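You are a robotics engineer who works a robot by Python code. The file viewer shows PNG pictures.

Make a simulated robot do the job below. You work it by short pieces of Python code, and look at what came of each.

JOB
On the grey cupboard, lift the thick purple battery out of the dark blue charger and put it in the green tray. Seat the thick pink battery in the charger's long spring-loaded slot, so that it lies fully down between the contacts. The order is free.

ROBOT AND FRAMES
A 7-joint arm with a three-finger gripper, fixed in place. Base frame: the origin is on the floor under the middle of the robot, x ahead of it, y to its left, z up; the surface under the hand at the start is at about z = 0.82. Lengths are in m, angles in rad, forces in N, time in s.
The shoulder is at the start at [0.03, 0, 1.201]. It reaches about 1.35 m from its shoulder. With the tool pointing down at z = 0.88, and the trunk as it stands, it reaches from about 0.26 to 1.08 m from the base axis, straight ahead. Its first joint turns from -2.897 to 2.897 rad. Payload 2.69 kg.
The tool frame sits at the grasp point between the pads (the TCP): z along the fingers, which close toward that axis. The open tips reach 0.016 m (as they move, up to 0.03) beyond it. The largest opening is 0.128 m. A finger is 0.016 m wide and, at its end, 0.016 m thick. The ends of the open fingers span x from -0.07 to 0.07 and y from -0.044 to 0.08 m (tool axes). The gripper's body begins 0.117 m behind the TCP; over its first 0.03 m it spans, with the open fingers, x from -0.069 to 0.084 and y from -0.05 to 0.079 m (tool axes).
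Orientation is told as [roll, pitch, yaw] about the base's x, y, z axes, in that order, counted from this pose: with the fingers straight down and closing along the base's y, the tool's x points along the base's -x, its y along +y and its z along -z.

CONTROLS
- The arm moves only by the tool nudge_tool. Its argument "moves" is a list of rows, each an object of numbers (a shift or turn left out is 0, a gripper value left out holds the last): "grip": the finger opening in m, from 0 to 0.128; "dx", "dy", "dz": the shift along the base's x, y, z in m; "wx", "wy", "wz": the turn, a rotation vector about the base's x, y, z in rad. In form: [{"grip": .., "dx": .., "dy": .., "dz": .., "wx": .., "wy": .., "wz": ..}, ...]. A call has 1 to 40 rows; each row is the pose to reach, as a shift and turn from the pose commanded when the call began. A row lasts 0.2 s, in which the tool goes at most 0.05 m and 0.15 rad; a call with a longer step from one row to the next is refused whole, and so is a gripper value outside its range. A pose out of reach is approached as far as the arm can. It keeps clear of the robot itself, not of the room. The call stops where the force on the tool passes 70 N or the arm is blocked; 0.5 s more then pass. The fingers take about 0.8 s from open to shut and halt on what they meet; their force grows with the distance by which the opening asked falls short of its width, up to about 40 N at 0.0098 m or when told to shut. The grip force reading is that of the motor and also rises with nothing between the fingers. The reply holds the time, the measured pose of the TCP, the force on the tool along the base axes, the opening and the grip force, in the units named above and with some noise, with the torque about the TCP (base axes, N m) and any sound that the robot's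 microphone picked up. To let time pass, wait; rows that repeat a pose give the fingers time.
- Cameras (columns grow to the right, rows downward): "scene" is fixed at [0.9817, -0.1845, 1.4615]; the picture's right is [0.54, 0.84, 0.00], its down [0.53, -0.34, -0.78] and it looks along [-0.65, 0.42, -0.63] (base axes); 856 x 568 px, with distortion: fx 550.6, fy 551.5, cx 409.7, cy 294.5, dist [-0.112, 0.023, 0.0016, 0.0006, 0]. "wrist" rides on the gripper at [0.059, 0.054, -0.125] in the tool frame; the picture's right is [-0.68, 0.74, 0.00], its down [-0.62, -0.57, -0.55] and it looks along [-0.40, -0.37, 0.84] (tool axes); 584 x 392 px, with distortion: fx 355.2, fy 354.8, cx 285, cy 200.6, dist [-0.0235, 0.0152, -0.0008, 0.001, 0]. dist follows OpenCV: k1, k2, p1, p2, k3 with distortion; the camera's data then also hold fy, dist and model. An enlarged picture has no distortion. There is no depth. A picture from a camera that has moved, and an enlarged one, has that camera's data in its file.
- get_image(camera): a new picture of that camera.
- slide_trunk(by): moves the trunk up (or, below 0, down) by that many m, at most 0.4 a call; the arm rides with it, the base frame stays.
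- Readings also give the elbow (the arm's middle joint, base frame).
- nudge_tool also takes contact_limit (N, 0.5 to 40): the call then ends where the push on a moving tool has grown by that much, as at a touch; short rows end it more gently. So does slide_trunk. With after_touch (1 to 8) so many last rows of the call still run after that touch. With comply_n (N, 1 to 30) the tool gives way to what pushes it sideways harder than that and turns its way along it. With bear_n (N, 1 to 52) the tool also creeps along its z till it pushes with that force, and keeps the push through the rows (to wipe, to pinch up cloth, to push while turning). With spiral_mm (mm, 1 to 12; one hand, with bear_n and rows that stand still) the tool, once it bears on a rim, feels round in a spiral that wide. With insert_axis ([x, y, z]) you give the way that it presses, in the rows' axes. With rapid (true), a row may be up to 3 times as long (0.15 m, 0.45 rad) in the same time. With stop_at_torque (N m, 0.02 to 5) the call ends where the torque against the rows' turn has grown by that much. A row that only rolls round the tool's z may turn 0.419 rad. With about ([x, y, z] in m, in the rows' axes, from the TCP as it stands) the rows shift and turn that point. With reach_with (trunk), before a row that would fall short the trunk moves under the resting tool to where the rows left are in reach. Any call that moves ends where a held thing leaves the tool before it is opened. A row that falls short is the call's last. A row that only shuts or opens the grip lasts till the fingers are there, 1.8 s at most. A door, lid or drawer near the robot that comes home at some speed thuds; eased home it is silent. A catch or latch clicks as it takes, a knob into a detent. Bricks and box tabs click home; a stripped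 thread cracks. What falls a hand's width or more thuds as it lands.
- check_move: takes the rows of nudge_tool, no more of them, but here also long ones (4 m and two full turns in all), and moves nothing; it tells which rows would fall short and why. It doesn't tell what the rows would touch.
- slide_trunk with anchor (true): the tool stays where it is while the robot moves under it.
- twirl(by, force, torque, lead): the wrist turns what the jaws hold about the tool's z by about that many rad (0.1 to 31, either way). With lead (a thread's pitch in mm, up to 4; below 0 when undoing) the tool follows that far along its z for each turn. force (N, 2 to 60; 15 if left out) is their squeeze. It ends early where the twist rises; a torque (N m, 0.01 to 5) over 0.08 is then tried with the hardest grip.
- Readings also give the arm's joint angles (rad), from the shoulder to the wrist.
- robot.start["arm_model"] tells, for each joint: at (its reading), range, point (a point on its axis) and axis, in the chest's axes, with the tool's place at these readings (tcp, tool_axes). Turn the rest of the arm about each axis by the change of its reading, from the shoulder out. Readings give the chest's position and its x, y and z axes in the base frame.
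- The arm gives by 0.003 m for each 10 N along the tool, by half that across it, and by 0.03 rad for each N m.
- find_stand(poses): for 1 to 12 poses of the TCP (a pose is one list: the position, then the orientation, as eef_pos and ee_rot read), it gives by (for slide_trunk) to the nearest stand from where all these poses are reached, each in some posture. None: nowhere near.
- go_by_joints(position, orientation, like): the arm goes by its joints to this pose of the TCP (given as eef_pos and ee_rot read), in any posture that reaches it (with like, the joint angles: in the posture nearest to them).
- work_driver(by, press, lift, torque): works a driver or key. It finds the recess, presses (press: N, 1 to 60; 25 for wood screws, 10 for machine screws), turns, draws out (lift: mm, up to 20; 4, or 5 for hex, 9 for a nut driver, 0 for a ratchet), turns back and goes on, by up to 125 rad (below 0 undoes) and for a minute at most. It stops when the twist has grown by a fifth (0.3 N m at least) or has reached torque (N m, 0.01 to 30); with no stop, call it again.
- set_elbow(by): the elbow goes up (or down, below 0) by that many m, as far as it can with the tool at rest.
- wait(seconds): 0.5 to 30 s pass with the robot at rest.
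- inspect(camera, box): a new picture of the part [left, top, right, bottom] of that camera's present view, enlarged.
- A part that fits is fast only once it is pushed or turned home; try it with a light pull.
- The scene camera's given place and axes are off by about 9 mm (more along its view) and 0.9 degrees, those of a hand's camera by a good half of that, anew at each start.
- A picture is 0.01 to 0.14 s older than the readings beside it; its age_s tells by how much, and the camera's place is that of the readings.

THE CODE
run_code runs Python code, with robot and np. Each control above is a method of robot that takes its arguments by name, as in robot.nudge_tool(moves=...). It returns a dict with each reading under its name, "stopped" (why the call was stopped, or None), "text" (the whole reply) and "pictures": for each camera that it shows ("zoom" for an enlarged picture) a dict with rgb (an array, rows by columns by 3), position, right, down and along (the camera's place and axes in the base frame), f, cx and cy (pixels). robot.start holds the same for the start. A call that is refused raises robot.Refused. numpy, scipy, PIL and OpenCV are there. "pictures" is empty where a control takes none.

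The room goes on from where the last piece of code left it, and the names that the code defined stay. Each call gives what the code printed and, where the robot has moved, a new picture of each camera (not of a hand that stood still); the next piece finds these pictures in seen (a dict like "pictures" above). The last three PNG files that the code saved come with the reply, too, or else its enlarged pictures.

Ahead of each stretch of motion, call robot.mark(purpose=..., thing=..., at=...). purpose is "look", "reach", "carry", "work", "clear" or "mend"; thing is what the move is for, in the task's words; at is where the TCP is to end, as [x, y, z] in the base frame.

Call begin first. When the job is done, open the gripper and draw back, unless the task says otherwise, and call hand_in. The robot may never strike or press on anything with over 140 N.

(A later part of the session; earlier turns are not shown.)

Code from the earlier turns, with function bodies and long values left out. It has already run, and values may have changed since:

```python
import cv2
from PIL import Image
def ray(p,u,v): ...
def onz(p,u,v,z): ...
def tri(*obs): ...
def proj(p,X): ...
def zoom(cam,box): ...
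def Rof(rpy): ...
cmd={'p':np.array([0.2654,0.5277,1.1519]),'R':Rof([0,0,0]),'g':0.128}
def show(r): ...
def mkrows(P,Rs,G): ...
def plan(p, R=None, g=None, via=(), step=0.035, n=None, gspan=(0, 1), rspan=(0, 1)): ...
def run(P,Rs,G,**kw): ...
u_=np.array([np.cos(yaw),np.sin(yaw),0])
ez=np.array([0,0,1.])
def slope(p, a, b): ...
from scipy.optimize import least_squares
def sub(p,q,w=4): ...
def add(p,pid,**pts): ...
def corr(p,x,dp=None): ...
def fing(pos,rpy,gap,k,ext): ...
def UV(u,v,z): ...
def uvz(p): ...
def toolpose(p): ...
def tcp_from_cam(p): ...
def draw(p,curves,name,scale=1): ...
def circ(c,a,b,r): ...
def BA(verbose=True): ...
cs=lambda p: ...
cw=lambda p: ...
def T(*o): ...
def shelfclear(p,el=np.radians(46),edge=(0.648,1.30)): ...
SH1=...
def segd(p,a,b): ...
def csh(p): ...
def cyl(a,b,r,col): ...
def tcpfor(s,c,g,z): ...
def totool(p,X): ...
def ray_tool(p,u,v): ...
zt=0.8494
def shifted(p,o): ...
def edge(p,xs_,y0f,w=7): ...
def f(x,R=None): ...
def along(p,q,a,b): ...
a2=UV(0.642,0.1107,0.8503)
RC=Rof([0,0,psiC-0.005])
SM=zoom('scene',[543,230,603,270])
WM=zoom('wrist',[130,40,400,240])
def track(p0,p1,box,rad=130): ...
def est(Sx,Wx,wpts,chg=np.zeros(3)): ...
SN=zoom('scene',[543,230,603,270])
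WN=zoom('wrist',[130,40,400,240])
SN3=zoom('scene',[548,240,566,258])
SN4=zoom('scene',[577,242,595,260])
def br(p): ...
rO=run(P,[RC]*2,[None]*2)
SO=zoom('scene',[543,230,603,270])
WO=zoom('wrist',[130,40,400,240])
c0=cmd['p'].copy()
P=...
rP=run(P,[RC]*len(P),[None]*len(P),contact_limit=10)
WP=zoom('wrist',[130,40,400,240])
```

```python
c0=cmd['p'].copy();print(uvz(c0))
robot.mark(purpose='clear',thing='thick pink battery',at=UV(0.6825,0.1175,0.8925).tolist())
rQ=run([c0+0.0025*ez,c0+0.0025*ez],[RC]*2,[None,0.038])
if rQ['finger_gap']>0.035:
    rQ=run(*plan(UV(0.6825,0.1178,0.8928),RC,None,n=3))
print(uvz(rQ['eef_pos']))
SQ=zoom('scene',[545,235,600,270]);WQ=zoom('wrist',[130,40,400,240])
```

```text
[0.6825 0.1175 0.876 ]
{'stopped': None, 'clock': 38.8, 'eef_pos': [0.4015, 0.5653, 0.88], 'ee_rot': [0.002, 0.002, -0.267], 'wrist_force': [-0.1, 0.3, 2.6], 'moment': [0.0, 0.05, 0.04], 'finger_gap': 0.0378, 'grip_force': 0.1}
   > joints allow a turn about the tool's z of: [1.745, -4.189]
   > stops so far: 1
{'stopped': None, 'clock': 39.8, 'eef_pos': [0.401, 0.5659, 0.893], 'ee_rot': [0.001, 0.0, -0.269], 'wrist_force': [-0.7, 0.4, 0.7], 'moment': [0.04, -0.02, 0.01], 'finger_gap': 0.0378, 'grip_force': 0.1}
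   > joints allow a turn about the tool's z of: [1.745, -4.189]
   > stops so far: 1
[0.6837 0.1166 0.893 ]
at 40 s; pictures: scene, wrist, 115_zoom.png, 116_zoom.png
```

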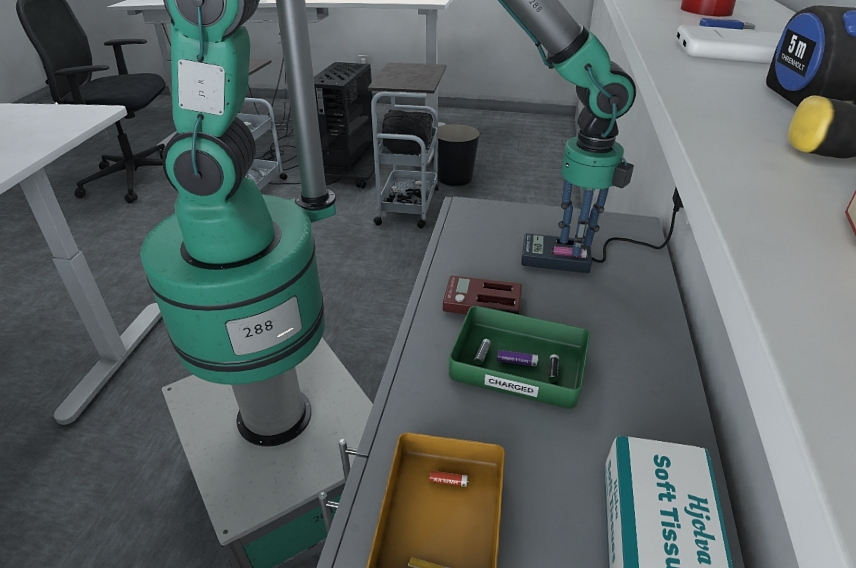

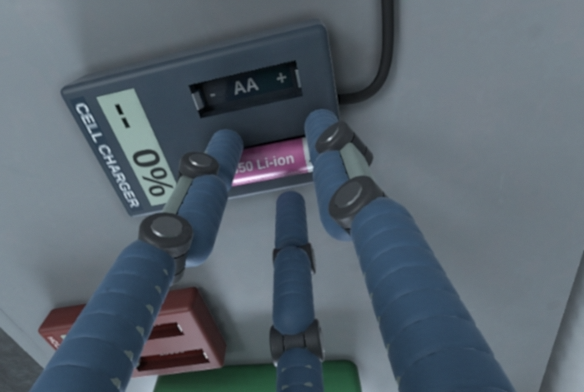

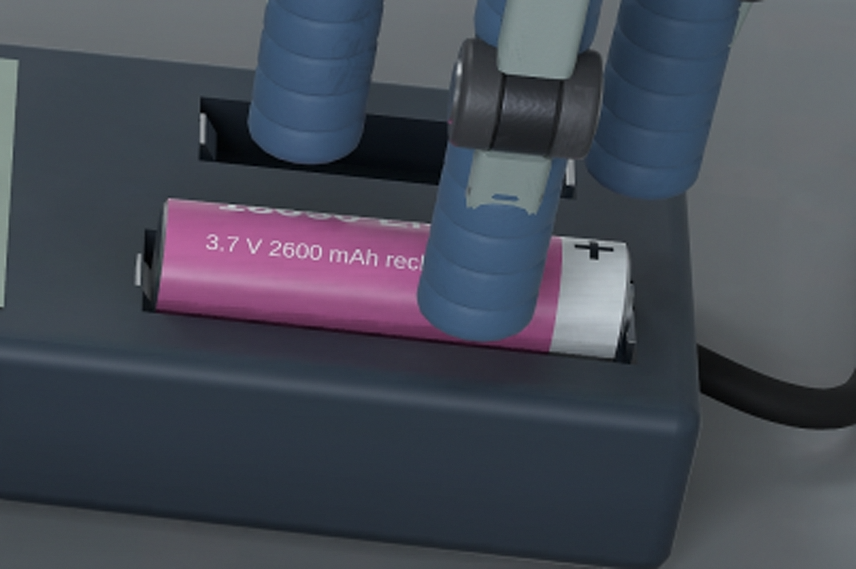

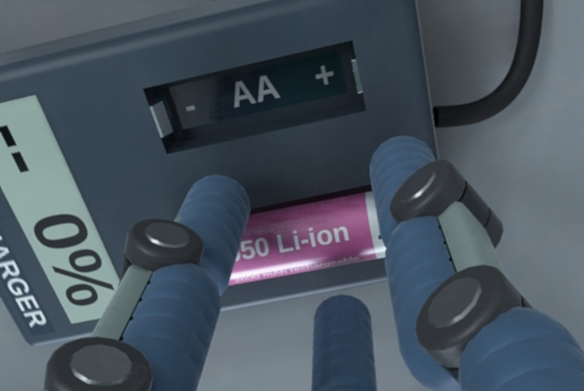

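```python
robot.mark(purpose='work',thing='press the thick pink battery fully down',at=UV(0.6725,0.0975,0.8895).tolist())
rR=run(*plan(UV(0.6725,0.0976,0.8926),RC,None,via=[UV(0.676,0.104,0.8945)],n=3));print(uvz(rR['eef_pos']))
if not rR['stopped']:
    P=[UV(0.6725,0.0976,z) for z in (0.891,0.8895,0.888,0.8868,0.8858,0.885)]
    rR=run(P,[RC]*len(P),[None]*len(P),contact_limit=16);print(uvz(rR['eef_pos']))
SR=zoom('scene',[545,235,600,270]);WR=zoom('wrist',[130,40,400,240])
print('minus end',track(SQ,SR,(200,232,330,268),25),'plus end',track(SQ,SR,(600,275,632,330),25),'charger',track(SQ,SR,(0,280,40,330),15))
```

```text
{'stopped': None, 'clock': 40.8, 'eef_pos': [0.407, 0.5444, 0.8929], 'ee_rot': [0.002, 0.0, -0.269], 'wrist_force': [-0.2, 0.0, 0.2], 'moment': [-0.05, -0.01, 0.01], 'finger_gap': 0.0378, 'grip_force': 0.1}
   > joints allow a turn about the tool's z of: [1.745, -4.189]
   > stops so far: 1
[0.6727 0.0972 0.8929]
{'stopped': None, 'clock': 42.1, 'eef_pos': [0.4087, 0.5431, 0.8875], 'ee_rot': [0.002, 0.003, -0.267], 'wrist_force': [-1.2, -1.5, 7.0], 'moment': [0.03, 0.1, 0.04], 'finger_gap': 0.0378, 'grip_force': 0.1}
   > joints allow a turn about the tool's z of: [1.745, -4.189]
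   > stops so far: 1
[0.673  0.095  0.8875]
minus end (array([0.0042, 9.44  ]), np.float32(0.4603367)) plus end (array([-1.9388, 14.9101]), np.float32(0.94847834)) charger (array([0.4672, 0.0794]), np.float32(0.9941541))
at 42 s; pictures: scene, wrist, 120_zoom.png, 121_zoom.png
```

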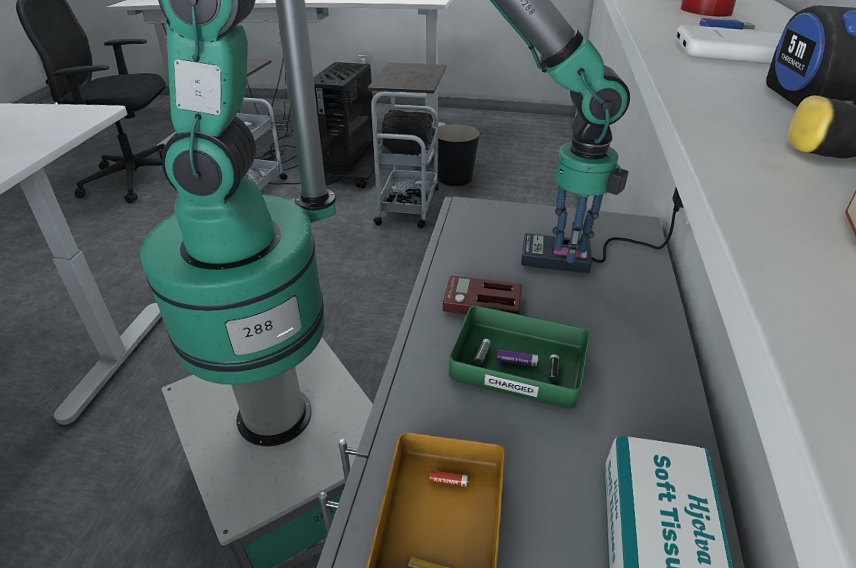

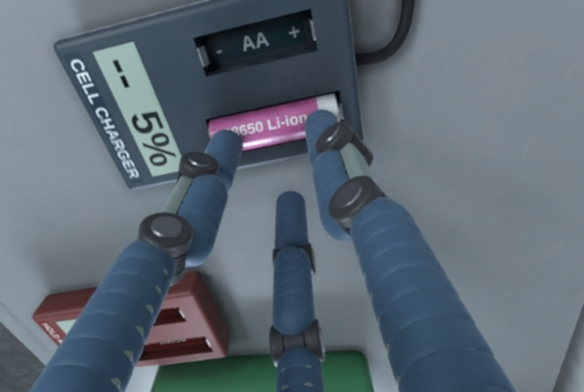

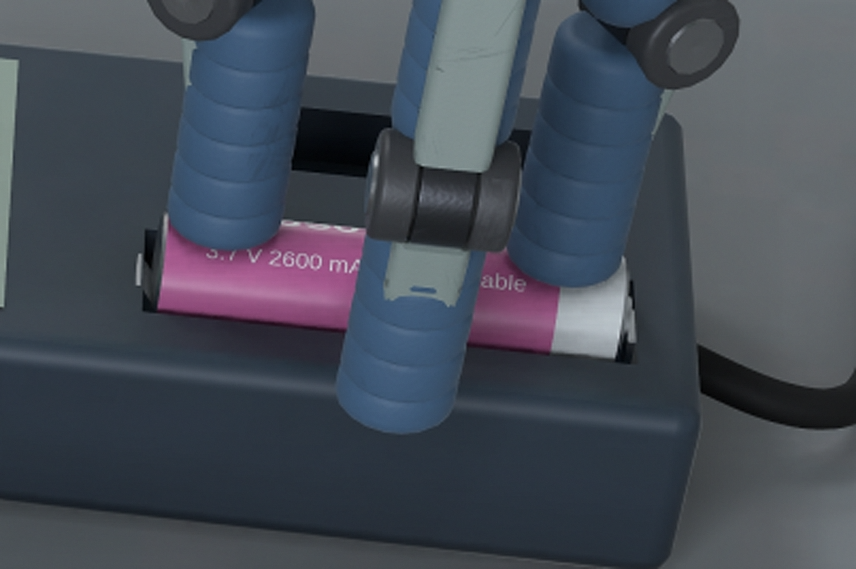

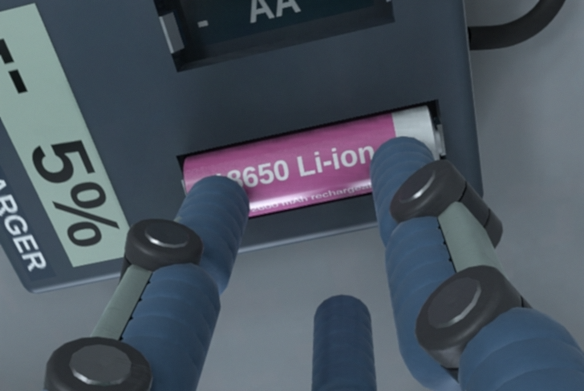

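```python
crop=SH1['rgb'][210:380,130:670].astype(np.float32)
Image.fromarray(cv2.resize(np.clip(crop*3.2,0,255).astype(np.uint8),None,fx=2.2,fy=2.2,interpolation=cv2.INTER_CUBIC)).save('a.png')
g=SH1['rgb'].astype(np.float32).mean(2)
from scipy.ndimage import map_coordinates
for z in np.arange(0.8505,0.836,-0.0005):
    q=np.array([proj(cs(SH1),UV(u,0.1214,z)) for u in np.linspace(0.65,0.70,80)]);print(round(z,4),round(float(map_coordinates(g,[q[:,1],q[:,0]],order=1).mean()),1),end=' | ')
refn={k:onz(cs(SQ),*sub(SQ,q),zt) for k,q in dict(B1=(146,229),B4=(142,311),A4=(198,160)).items()}
own=np.mean([refn[k]-onz(cw(WR),*sub(WR,q),zt) for k,q in dict(B1=(177,155),A4=(178,71)).items()],0);print('\n',uvz(own))
cWR=shifted(cw(WR),own)
e1=edge(WR,[200,240,280,320,360,380],lambda x:156-(x-190)*0.213,5);e2=edge(SR,[295,320,345,358],lambda x:212+(x-170)*0.1,5);print(e1,e2)
sil=[(cWR,q) for q in e1]+[(cs(SR),q) for q in [(165,213),(358,229),(622,256)]]
s=least_squares(lambda x:f(np.r_[x,0.0091]),[0.11,0.849,0.11,0.849],x_scale=0.001);print(s.x,s.fun)
```

```text
0.8505 72.8 | 0.85 73.4 | 0.8495 65.8 | 0.849 34.0 | 0.8485 35.0 | 0.848 34.3 | 0.8475 34.1 | 0.847 33.9 | 0.8465 33.8 | 0.846 33.2 | 0.8455 31.4 | 0.845 29.2 | 0.8445 26.7 | 0.844 24.7 | 0.8435 22.7 | 0.843 20.9 | 0.8425 19.5 | 0.842 18.4 | 0.8415 17.6 | 0.841 16.9 | 0.8405 17.3 | 0.84 20.7 | 0.8395 22.1 | 0.839 23.7 | 0.8385 23.8 | 0.838 20.8 | 0.8375 22.4 | 0.837 24.7 | 0.8365 26.1 | 0.836 25.6 | 
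 [-0.0004 -0.0003  0.    ]
[[200.     153.8258]
 [240.     145.2526]
 [280.     136.5889]
 [320.     127.89  ]
 [360.     119.2388]
 [380.     114.901 ]] [[295.     221.1306]
 [320.     223.2857]
 [345.     225.0846]
 [358.     227.4299]]
[0.1107 0.8486 0.1104 0.8492] [ 0.0109 -0.0096 -0.0078  0.0023  0.001   0.0033 -0.1148  0.1994 -0.0846]
at 42 s; pictures: a.png
```

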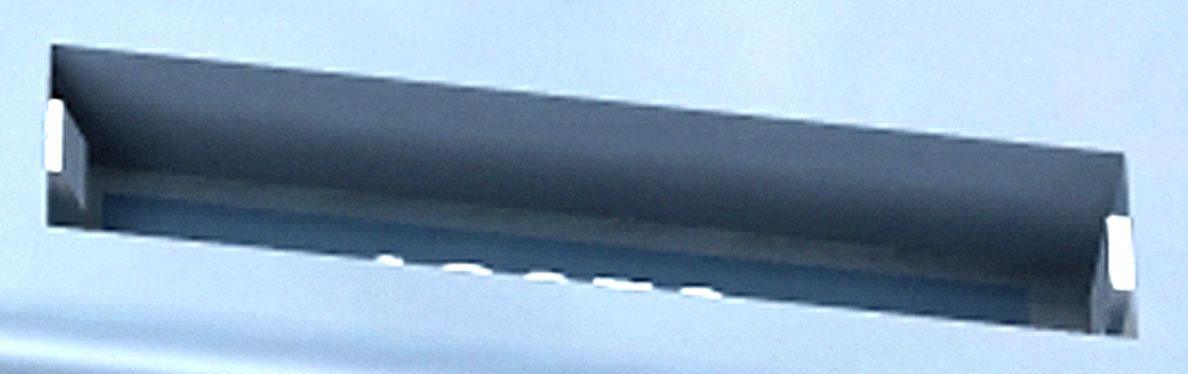

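```python
end=UV(0.50,0.125,0.975)
P1=[UV(0.6725,0.0976,0.888),UV(0.6722,0.0976,0.894)]
c0=cmd['p'].copy();cmd['p']=P1[-1]
P,Rs,G=plan(end,RC,0.128,via=[UV(0.665,0.098,0.905),UV(0.56,0.11,0.925)],step=0.04,gspan=(0.25,0.9));cmd['p']=c0
P=P1+list(P);Rs=[RC]*2+Rs;G=[None]*2+G
print([round(shelfclear(p),3) for p in P])
c=robot.check_move(moves=mkrows(P,Rs,G))['text'];print(c)
if 'every row' in c and min(shelfclear(p) for p in P)>0.015:
    robot.mark(purpose='clear',thing='thick pink battery',at=end.tolist())
    rS=run(P,Rs,G)
SS=zoom('scene',[500,215,620,295]);SS2=zoom('scene',[435,295,605,415]);SS3=zoom('scene',[545,235,600,270])
e=edge(SS3,[180,400,540],lambda x:212+(x-170)*0.1,6);print(e)
for q in e:
    o,dd=ray(cs(SS3),*q);n=np.cross(u_,dd);n/=np.linalg.norm(n);n*=np.sign(n[2]);print('pink axis z',0.8503+(n@(o-a2)-0.0091)/n[2])
```

```text
[np.float64(0.025), np.float64(0.021), np.float64(0.023), np.float64(0.032), np.float64(0.047), np.float64(0.062), np.float64(0.076), np.float64(0.091), np.float64(0.102), np.float64(0.107)]
every row is in reach
{'stopped': None, 'clock': 44.6, 'eef_pos': [0.2669, 0.4402, 0.9738], 'ee_rot': [0.002, -0.005, -0.266], 'wrist_force': [1.0, -1.0, 0.3], 'moment': [-0.02, 0.01, -0.03], 'finger_gap': 0.1279, 'grip_force': 0.1}
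   > joints allow a turn about the tool's z of: [1.571, -4.363]
   > stops so far: 1
[[180.     208.294 ]
 [400.     232.1251]
 [540.     246.4492]]
pink axis z 0.8495099543223621
pink axis z 0.8491895589770169
pink axis z 0.8491261145958491
at 45 s; pictures: scene, wrist, 125_zoom.png, 126_zoom.png, 127_zoom.png
```

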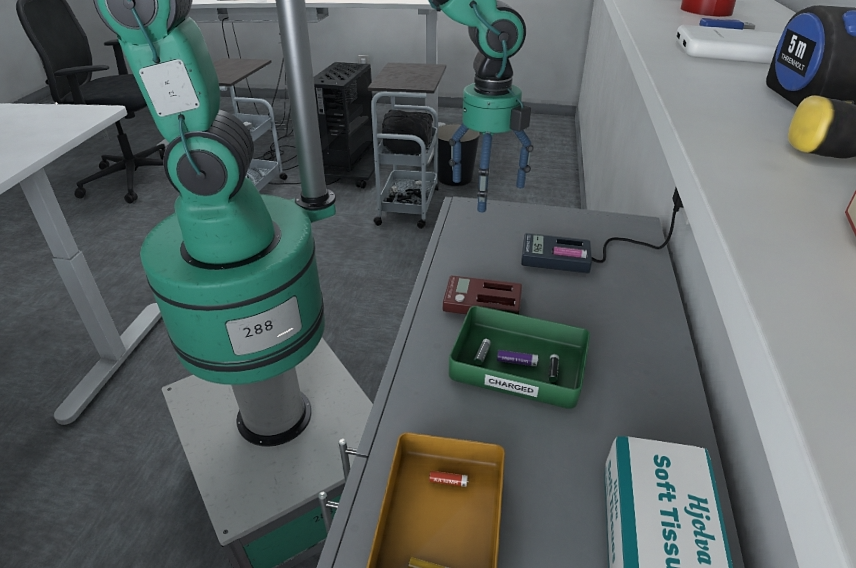

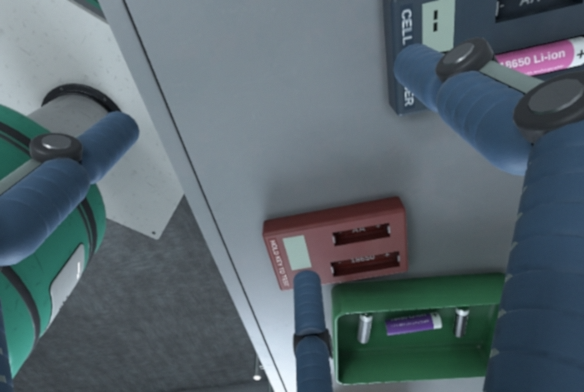

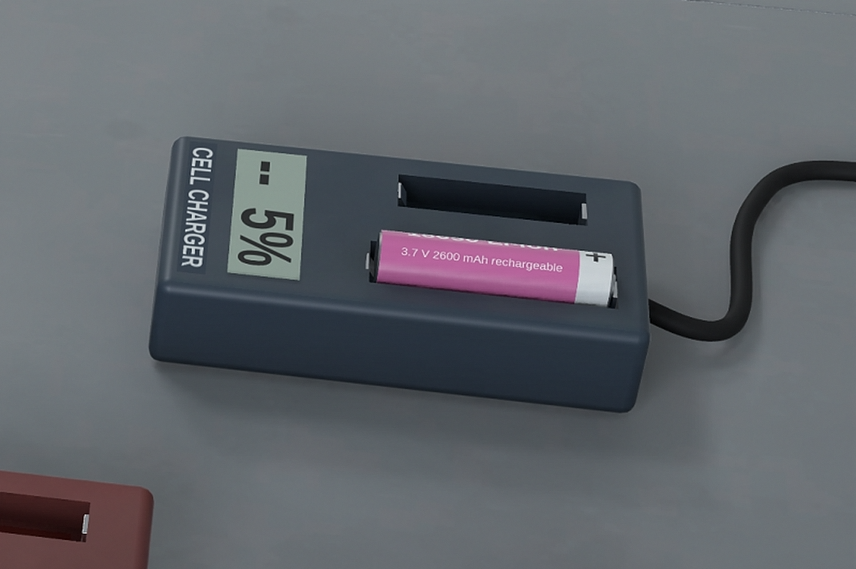

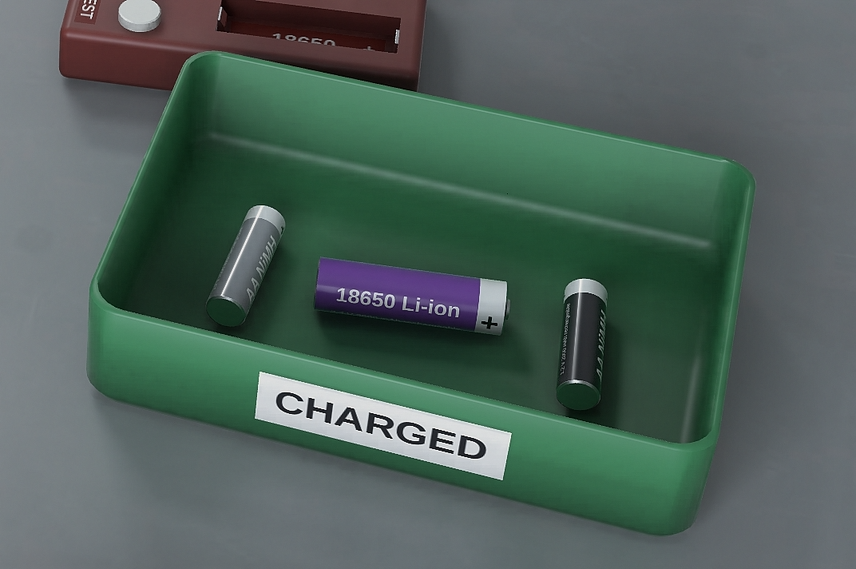

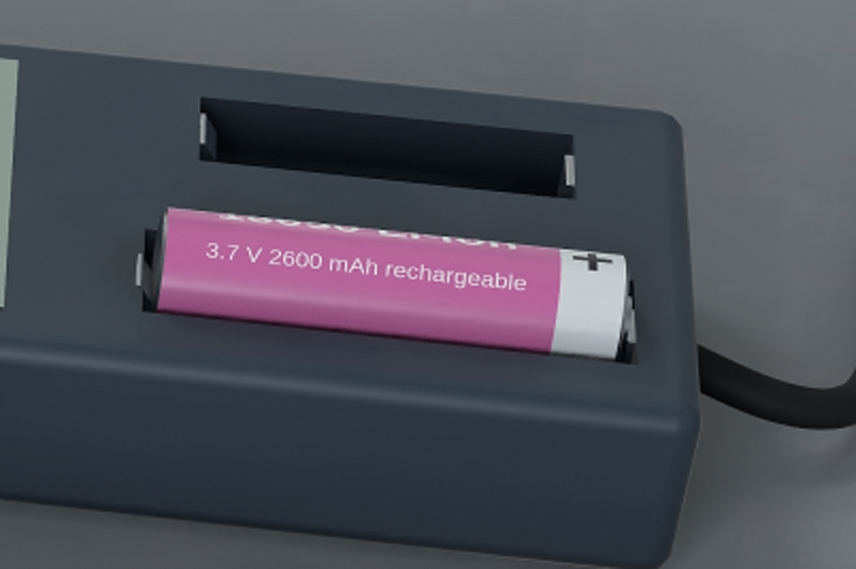

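Request:
hand_in()

```text
Handed in.
```

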